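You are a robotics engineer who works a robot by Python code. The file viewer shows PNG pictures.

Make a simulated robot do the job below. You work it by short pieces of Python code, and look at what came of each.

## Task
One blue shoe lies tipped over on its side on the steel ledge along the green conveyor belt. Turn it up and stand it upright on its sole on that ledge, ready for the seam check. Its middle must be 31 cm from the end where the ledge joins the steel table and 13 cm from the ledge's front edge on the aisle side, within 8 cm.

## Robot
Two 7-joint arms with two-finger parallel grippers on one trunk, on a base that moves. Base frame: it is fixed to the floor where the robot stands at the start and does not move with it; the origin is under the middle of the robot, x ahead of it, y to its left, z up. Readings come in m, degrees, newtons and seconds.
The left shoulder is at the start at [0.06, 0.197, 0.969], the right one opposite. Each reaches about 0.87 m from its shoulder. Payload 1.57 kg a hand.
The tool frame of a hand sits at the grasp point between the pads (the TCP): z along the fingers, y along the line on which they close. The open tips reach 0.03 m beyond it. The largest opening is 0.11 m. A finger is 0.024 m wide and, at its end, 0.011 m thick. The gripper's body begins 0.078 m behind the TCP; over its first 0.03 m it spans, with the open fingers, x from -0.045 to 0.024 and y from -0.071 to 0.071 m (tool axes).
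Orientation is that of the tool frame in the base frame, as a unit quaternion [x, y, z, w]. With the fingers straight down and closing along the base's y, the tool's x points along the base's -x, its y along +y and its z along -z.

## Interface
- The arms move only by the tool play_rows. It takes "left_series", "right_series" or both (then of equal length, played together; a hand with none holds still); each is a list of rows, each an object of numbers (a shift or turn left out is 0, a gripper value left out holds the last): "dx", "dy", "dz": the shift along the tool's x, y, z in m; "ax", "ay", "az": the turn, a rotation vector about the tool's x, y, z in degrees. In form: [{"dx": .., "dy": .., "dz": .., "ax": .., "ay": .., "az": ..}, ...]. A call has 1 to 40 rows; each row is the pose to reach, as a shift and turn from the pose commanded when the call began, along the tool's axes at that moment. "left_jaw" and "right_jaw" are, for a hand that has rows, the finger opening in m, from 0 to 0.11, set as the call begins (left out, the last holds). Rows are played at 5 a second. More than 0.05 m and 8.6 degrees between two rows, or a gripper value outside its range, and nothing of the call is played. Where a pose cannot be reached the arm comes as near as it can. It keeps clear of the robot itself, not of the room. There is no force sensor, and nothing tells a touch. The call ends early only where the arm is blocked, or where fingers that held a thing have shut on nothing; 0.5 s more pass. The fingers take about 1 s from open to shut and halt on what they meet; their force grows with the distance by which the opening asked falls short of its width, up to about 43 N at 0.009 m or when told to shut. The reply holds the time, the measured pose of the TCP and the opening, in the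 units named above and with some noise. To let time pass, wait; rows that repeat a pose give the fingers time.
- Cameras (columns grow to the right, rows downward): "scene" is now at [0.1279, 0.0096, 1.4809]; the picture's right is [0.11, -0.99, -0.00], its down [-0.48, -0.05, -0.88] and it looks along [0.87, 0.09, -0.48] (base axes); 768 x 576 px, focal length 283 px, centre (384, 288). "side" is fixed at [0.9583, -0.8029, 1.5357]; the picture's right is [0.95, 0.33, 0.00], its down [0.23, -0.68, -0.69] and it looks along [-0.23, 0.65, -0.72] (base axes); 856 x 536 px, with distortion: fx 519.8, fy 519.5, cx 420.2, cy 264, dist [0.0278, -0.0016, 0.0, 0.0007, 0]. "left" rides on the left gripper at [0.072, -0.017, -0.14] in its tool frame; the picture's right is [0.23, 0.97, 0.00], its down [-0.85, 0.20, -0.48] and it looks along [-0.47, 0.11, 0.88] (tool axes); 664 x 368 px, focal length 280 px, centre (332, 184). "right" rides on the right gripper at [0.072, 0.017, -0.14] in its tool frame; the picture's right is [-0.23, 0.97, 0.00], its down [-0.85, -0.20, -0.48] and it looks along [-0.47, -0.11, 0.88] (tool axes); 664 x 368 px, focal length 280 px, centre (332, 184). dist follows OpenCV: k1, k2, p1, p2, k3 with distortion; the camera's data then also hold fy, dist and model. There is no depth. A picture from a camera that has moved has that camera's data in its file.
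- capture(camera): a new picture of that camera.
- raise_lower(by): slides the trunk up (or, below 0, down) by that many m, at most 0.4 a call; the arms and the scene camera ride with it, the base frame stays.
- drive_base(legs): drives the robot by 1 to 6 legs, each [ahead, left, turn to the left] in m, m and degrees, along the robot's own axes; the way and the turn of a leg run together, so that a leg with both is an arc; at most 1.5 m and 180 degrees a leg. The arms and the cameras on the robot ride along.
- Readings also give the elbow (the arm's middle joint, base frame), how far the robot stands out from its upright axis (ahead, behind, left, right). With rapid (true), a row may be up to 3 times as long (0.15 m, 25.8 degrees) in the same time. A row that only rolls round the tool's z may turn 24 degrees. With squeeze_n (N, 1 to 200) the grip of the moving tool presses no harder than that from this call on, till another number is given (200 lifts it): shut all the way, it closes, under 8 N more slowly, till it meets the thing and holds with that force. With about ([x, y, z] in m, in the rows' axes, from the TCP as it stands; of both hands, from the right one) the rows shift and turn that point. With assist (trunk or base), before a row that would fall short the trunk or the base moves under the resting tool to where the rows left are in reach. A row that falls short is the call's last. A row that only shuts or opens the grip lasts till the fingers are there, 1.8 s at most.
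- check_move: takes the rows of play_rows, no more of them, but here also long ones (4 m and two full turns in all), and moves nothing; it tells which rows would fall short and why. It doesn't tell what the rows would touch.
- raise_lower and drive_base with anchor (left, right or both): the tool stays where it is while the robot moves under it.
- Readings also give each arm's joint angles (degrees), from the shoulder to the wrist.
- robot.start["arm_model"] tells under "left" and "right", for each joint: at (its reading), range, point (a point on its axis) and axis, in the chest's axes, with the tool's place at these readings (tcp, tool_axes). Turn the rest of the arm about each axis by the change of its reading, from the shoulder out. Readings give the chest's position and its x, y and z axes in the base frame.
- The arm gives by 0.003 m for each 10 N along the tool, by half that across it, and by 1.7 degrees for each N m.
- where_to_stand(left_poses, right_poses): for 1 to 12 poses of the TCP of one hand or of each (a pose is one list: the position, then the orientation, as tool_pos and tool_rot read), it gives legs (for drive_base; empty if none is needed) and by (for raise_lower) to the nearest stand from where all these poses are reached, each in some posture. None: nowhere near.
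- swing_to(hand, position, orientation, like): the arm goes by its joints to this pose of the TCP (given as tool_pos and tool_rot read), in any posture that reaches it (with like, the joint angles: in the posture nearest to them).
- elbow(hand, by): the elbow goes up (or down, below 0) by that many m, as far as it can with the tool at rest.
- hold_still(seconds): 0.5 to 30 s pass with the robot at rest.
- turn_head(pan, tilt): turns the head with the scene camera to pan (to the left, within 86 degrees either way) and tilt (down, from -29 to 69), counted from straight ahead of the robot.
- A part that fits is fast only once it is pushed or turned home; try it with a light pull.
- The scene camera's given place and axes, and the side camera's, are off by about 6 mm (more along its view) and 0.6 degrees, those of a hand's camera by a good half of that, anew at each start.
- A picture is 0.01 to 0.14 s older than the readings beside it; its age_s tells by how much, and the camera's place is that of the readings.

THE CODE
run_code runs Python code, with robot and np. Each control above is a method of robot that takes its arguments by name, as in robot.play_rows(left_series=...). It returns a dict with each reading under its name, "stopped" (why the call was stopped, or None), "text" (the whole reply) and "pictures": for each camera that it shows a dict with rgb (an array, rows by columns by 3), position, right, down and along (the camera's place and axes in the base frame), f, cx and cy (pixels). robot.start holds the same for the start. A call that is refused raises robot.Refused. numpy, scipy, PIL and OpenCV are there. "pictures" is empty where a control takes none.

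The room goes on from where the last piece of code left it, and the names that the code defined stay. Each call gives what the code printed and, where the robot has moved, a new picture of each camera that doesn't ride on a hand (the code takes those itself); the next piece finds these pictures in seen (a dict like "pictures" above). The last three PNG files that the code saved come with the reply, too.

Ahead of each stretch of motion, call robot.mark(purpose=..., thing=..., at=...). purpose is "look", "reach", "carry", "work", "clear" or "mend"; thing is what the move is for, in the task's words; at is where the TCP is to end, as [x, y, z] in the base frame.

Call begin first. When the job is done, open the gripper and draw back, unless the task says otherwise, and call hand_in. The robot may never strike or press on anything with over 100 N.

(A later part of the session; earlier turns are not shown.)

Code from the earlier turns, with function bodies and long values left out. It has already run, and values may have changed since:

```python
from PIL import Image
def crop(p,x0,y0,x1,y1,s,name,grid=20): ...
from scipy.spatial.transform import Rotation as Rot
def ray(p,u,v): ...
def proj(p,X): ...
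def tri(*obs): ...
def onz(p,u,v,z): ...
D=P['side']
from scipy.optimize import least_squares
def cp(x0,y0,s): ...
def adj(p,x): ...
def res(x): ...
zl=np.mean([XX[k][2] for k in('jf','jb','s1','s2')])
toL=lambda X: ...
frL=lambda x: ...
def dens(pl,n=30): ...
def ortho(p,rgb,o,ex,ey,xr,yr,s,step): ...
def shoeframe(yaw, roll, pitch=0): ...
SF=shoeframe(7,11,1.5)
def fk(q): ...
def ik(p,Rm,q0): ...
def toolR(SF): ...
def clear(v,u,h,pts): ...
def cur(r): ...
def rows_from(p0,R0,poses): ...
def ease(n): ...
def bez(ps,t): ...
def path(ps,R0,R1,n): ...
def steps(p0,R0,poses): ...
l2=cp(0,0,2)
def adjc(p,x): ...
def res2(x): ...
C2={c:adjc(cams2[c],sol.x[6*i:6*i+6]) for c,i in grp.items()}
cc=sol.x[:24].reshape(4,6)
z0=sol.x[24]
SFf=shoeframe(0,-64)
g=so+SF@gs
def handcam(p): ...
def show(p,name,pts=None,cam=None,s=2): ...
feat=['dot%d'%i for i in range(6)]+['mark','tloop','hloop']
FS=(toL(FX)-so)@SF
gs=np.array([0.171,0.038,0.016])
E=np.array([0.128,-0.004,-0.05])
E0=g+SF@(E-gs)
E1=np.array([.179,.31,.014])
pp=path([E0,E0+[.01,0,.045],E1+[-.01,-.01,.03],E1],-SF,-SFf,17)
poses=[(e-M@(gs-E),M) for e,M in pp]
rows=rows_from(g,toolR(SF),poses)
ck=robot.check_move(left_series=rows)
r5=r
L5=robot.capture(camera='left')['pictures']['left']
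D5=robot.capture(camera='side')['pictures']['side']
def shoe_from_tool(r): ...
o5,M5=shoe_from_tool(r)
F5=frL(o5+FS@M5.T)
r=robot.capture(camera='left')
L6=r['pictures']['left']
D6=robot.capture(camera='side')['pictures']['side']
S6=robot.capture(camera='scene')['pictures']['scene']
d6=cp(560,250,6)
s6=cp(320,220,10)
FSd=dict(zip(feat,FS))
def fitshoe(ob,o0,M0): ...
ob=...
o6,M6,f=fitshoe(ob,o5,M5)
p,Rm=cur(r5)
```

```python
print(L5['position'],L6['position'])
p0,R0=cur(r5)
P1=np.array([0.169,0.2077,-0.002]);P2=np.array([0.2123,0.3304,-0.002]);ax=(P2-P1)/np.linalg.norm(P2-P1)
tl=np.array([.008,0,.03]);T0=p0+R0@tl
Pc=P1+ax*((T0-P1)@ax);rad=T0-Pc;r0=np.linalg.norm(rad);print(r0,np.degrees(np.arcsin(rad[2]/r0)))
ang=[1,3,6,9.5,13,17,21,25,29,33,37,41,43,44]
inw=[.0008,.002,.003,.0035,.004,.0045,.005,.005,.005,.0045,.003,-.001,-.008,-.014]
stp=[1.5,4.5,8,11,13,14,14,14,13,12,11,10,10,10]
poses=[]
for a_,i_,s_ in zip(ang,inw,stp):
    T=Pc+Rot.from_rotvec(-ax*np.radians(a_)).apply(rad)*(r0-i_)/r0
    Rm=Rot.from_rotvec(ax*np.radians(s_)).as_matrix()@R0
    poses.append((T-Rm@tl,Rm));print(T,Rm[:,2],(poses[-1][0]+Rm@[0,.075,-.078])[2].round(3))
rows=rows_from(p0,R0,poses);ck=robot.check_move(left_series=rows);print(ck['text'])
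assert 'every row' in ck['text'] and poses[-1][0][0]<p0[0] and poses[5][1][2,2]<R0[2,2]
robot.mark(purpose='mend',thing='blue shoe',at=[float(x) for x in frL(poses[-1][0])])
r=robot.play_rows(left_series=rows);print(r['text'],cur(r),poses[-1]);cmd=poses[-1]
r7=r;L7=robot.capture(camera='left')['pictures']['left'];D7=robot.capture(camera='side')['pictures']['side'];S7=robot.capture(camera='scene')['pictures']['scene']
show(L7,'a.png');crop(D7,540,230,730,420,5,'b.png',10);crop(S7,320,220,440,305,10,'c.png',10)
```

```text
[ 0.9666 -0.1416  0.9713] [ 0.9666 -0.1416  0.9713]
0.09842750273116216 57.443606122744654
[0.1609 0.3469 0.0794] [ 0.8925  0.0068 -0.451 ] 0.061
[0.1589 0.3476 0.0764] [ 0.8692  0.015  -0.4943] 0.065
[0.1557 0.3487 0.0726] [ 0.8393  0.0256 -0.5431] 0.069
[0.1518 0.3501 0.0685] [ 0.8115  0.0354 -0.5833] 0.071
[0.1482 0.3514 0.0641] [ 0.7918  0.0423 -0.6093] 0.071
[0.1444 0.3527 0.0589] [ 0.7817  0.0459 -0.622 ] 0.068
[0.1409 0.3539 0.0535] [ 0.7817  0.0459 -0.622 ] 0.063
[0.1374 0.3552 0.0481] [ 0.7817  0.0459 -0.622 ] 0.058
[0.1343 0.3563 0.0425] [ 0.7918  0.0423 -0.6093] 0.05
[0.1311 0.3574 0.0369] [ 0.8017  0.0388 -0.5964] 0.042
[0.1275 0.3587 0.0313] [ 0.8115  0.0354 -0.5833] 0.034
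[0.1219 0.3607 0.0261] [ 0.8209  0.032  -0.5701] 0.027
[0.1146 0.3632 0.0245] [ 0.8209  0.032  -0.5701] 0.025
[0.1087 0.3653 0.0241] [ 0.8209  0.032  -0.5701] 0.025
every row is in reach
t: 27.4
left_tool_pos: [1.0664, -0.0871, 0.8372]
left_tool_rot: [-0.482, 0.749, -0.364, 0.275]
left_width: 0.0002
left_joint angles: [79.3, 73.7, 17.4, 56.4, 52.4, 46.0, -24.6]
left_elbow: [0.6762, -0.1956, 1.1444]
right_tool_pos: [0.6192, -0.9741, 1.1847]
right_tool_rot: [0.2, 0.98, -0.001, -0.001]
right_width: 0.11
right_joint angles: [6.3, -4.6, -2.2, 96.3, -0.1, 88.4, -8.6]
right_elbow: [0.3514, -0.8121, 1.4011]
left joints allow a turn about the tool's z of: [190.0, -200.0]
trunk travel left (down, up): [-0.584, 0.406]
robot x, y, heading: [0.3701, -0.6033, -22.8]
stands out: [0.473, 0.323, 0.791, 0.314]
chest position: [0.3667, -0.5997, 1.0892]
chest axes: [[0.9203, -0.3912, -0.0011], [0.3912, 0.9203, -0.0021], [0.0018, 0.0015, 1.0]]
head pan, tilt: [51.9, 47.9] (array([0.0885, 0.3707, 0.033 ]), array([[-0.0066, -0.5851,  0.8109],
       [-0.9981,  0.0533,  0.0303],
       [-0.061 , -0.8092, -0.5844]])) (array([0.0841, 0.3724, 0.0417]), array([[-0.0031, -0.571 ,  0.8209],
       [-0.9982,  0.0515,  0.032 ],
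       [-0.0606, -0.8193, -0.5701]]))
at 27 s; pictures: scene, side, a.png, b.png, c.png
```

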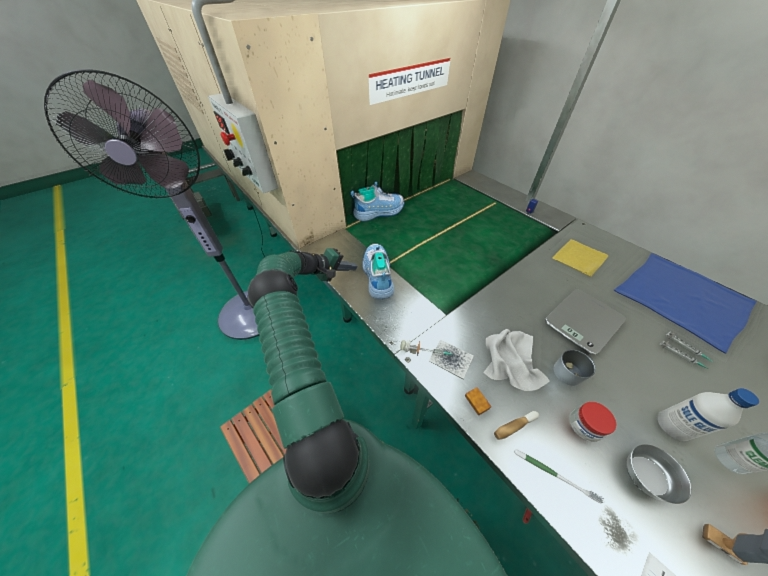

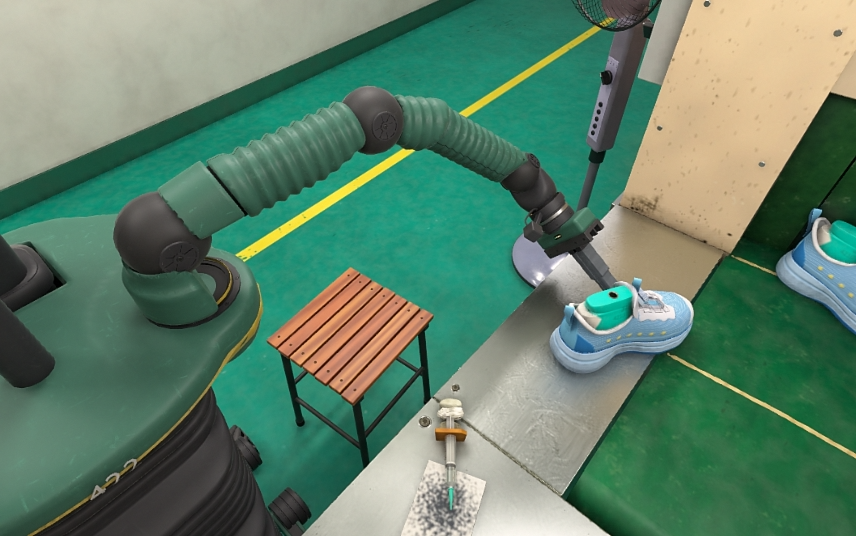

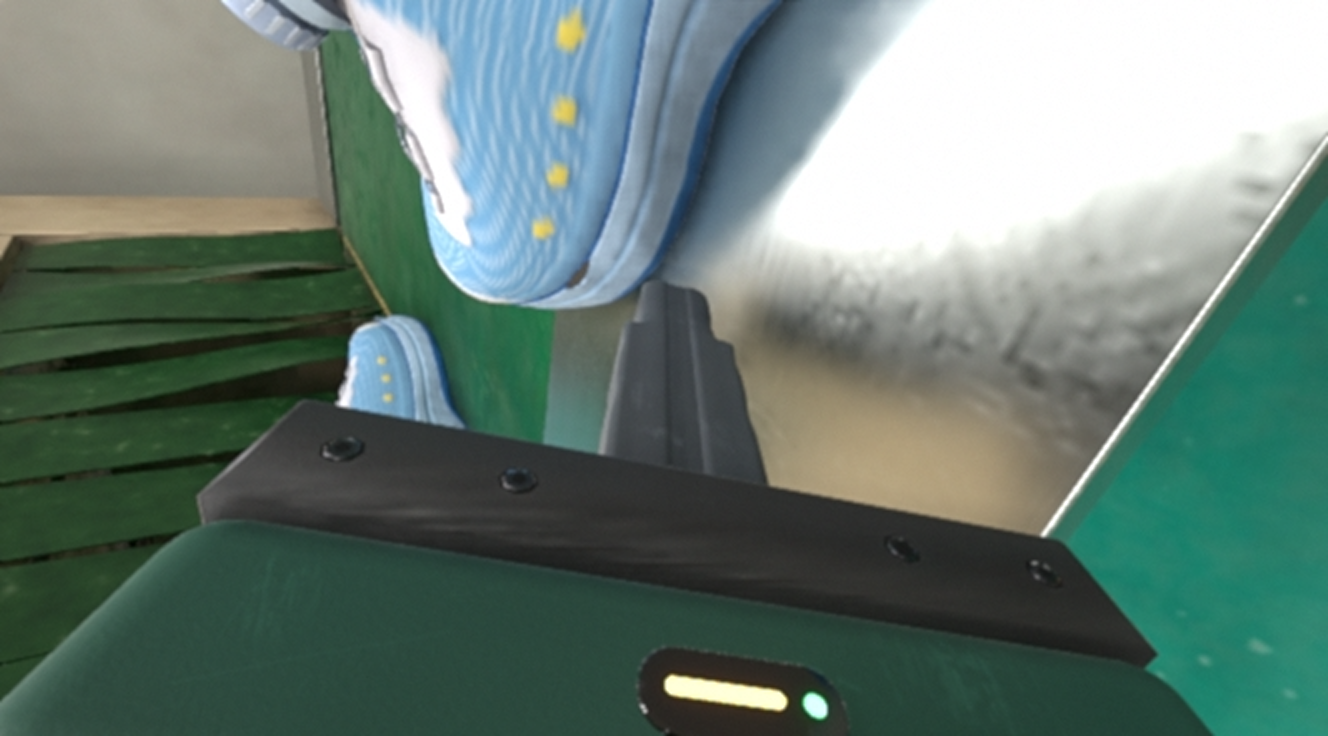

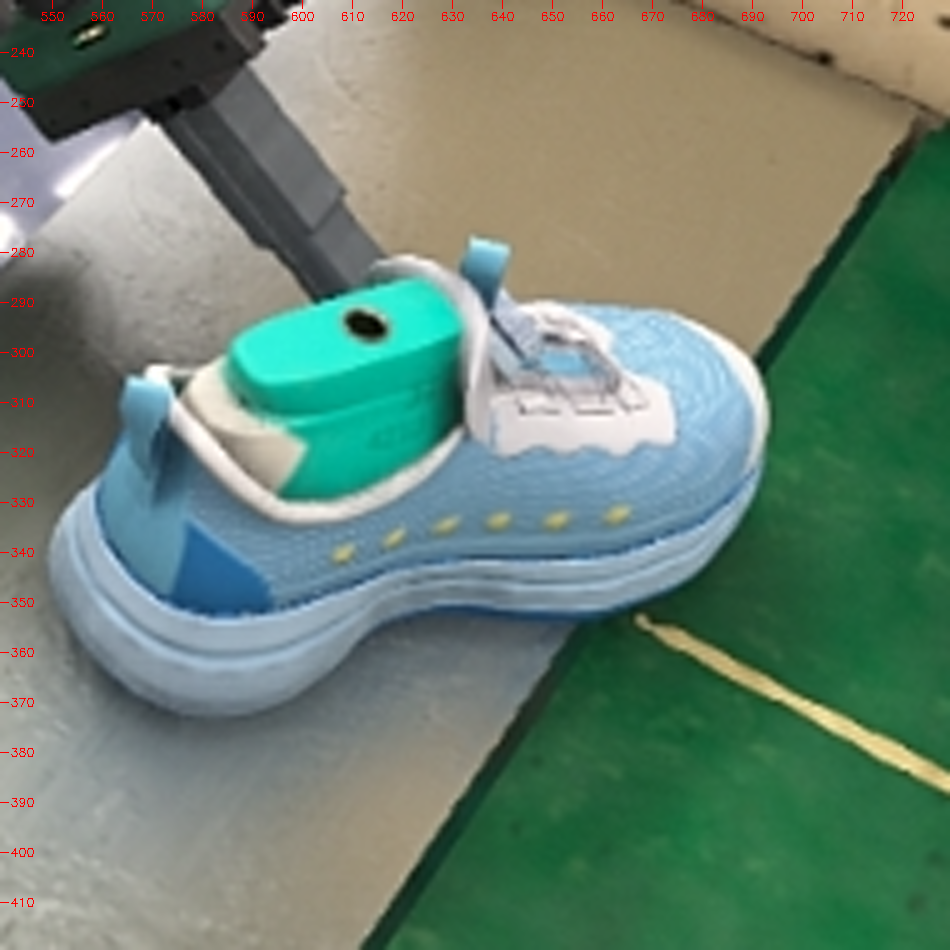

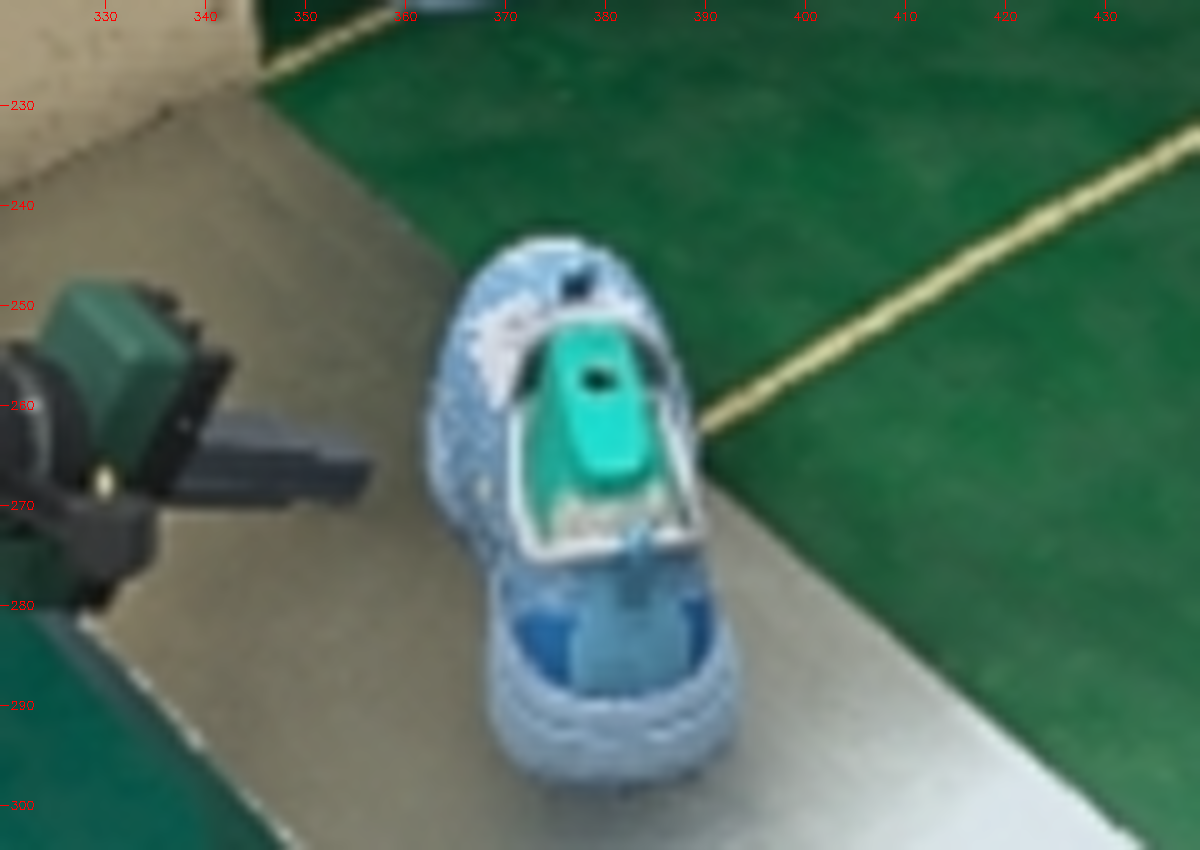

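```python
d7=cp(540,230,5)
ob=[(C2['D'],k,d7(*uv),sg) for k,uv,sg in [('tloop',(489,245),1.),('hloop',(146,384),1.)]]
ob+=[(handcam(L7),k,l2(*uv),1.) for k,uv in [('dot2',(570,33)),('dot3',(564,110)),('dot4',(557,176)),('dot5',(543,229)),('mark',(579,276))]]
ob+=[(adjc(S7,cc[0]),k,s6(*uv),1.) for k,uv in [('hloop',(640,537)),('tloop',(578,262))]]
o7,M7,f=fitshoe(ob,np.array([.1,.19,0]),shoeframe(30,-90));print(o7,M7,f.round(1))
print('tilt',np.degrees(np.arccos(M7[2,1])),'yaw',np.degrees(np.arctan2(M7[0,0],M7[1,0])))
for k,q in {'heel far':[.05,-.003,-.046],'ball far':[.18,-.005,-.051],'heel near':[.055,-.004,.042],'ball near':[.18,-.005,.052],'toe':[.255,.015,.005],'heel':[.003,.005,0],'mid':[.129,.05,0]}.items(): print(k,o7+M7@q)
print('belt line',toL(onz(C2['D'],*d7(640,621),zl-.009)))
for uv in((575,621),(620,612),(220,715)):print(toL(onz(C2['D'],*d7(*uv),z0)))
```

```text
[0.1036 0.1788 0.0007] [[ 0.4802 -0.0303 -0.8766]
 [ 0.8771  0.0042  0.4803]
 [ 0.0108  0.9995 -0.0286]] [ 0.1 -0.  -0.4  0.8 -0.6 -0.   0.1  0.6  0.3 -0.5 -0.2 -0.2  0.5  0.1
 -0.9 -0.  -0.2 -0.3]
tilt 1.7505160569802716 yaw 28.702573385554814
heel far [ 0.1681  0.2005 -0.0004]
ball far [ 0.2349  0.3122 -0.0009]
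heel near [ 0.0934  0.2472 -0.0039]
ball near [ 0.1447  0.3616 -0.0038]
toe [0.2213 0.4049 0.0183]
heel [0.1049 0.1814 0.0057]
mid [0.1641 0.2921 0.0521]
belt line [ 0.2419  0.3238 -0.009 ]
[ 0.2259  0.3026 -0.0009]
[ 0.2356  0.3158 -0.0009]
[ 0.1553  0.193  -0.0009]
at 27 s; pictures: none, as the robot has not moved
```

```python
p0,R0=cmd
p1=p0+[-.04,-.005,.05];p2=np.array([-.06,.31,.21])
robot.mark(purpose='clear',thing='blue shoe',at=[float(x) for x in frL(p2)])
print(robot.check_move(left_series=rows_from(p0,R0,[(p1,R0),(p2,R0)]))['text'])
r=robot.play_rows(left_series=rows_from(p0,R0,path([p0,p1],R0,R0,3)));print(r['stopped'])
if not r['stopped']:
    r=robot.play_rows(left_series=rows_from(p1,R0,path([p1,p2],R0,R0,6)),left_jaw=.11)
print(r['text'])
D8=robot.capture(camera='side')['pictures']['side'];L8=robot.capture(camera='left')['pictures']['left'];S8=robot.capture(camera='scene')['pictures']['scene']
crop(D8,540,230,730,420,5,'a.png',10);show(L8,'b.png',frL(o7+FS@M7.T),handcam(L8))
Image.fromarray(((D8['rgb'].astype(int)+D['rgb'])//2).astype(np.uint8)).save('c.png')
```

```text
every row is in reach
None
t: 30.1
left_tool_pos: [0.9098, -0.0889, 1.0066]
left_tool_rot: [-0.481, 0.749, -0.364, 0.275]
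left_width: 0.11
left_joint angles: [98.6, 38.2, 19.2, 91.7, 53.6, 55.8, -29.1]
left_elbow: [0.5628, -0.2361, 1.3083]
right_tool_pos: [0.6194, -0.9738, 1.1847]
right_tool_rot: [0.2, 0.98, -0.001, -0.001]
right_width: 0.11
right_joint angles: [6.3, -4.6, -2.1, 96.3, -0.2, 88.4, -8.4]
right_elbow: [0.3517, -0.8129, 1.4028]
left joints allow a turn about the tool's z of: [190.0, -210.0]
trunk travel left (down, up): [-0.584, 0.406]
robot x, y, heading: [0.3701, -0.6033, -22.8]
stands out: [0.423, 0.323, 0.728, 0.314]
chest position: [0.3663, -0.5998, 1.0892]
chest axes: [[0.9203, -0.3911, -0.0009], [0.3911, 0.9203, -0.0019], [0.0016, 0.0014, 1.0]]
head pan, tilt: [51.9, 47.9]
at 30 s; pictures: scene, side, a.png, b.png, c.png
```

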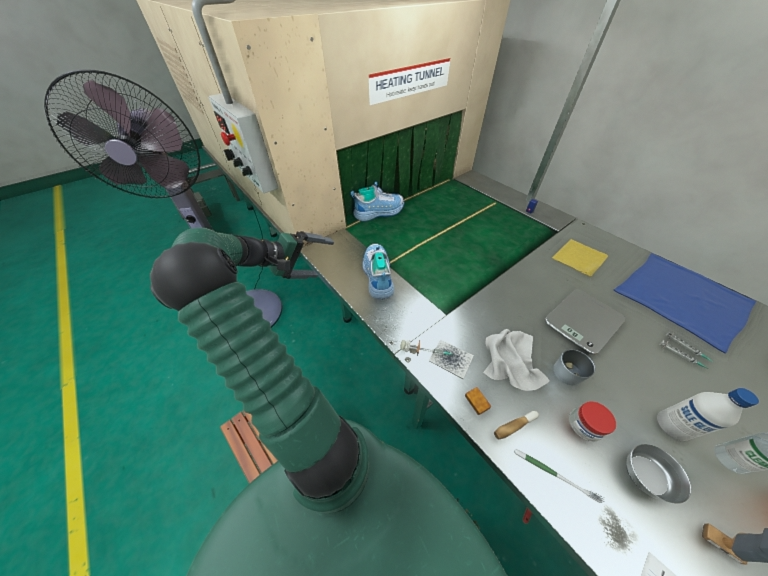

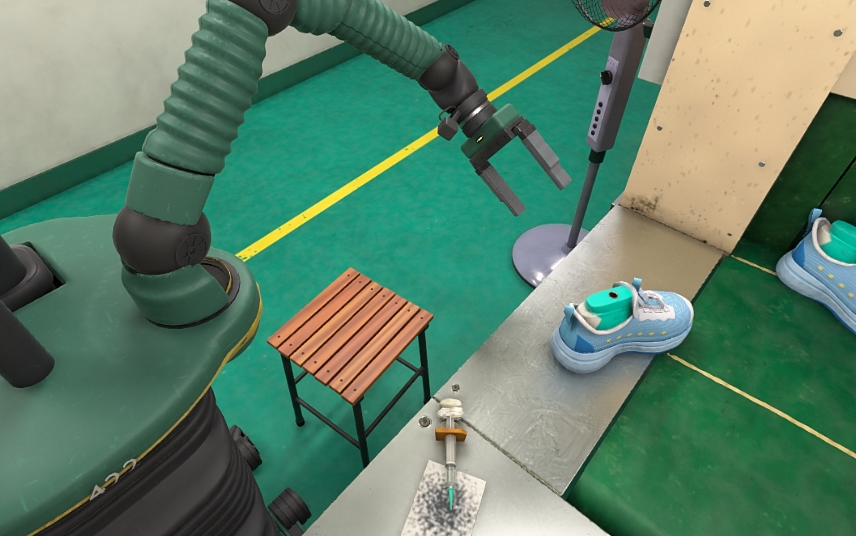

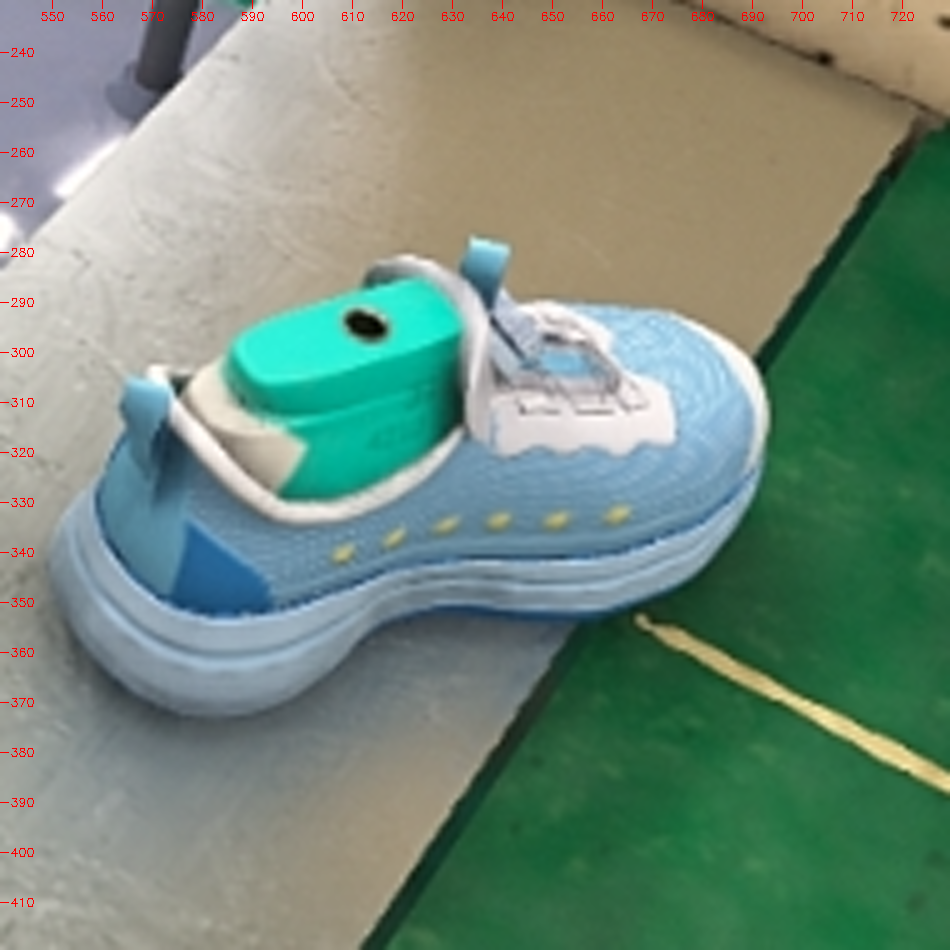

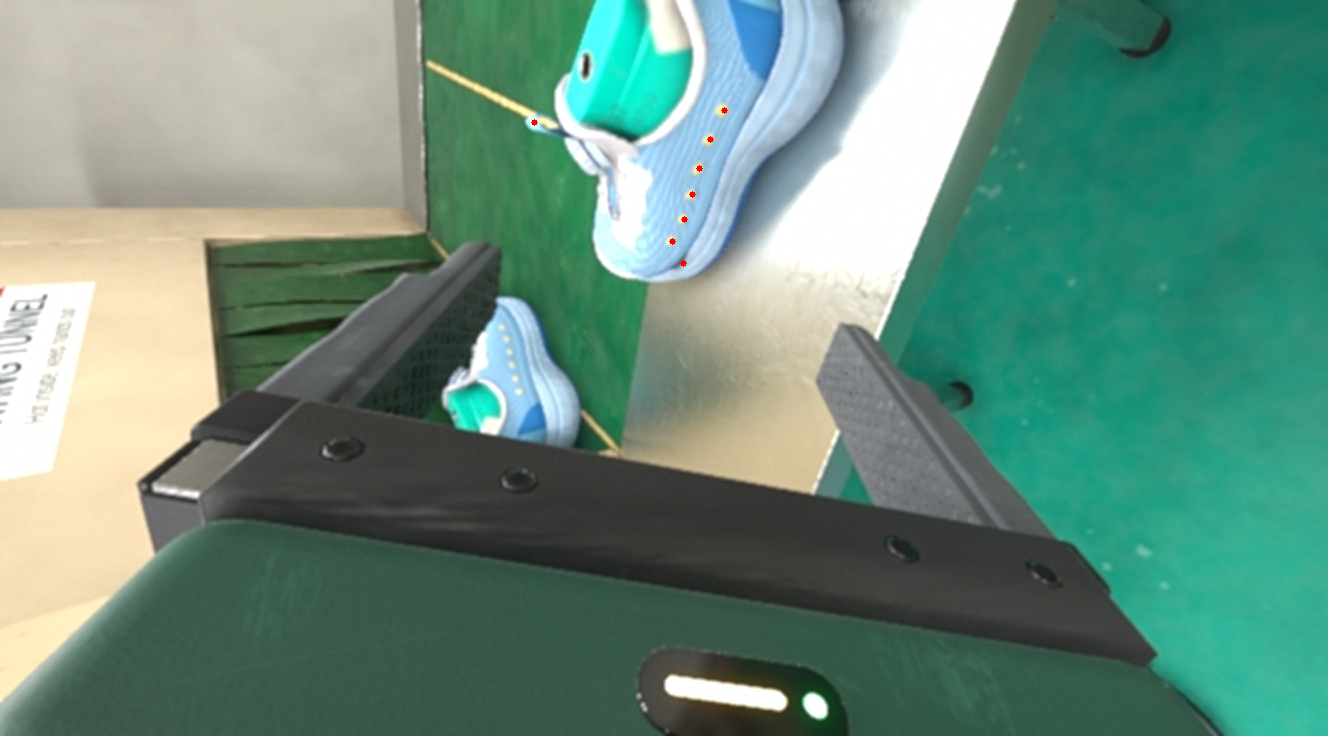

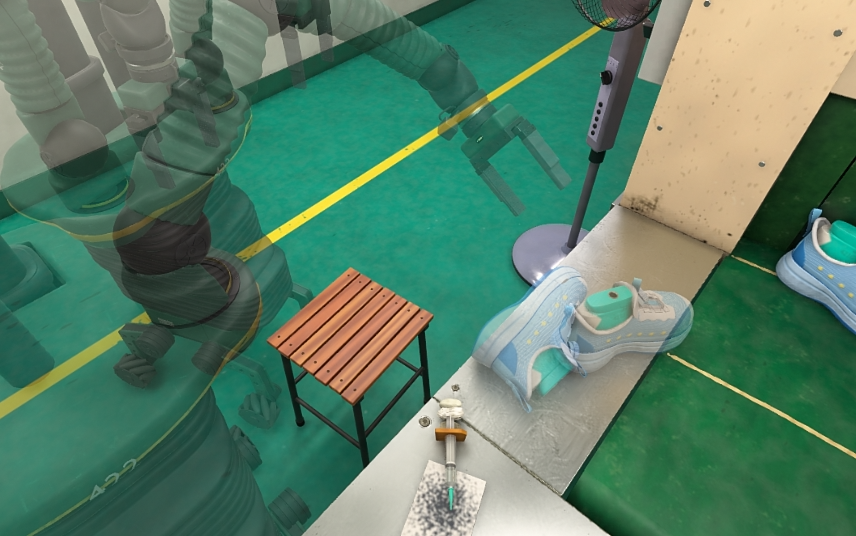

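Request:
hand_in()

```text
Handed in.
```

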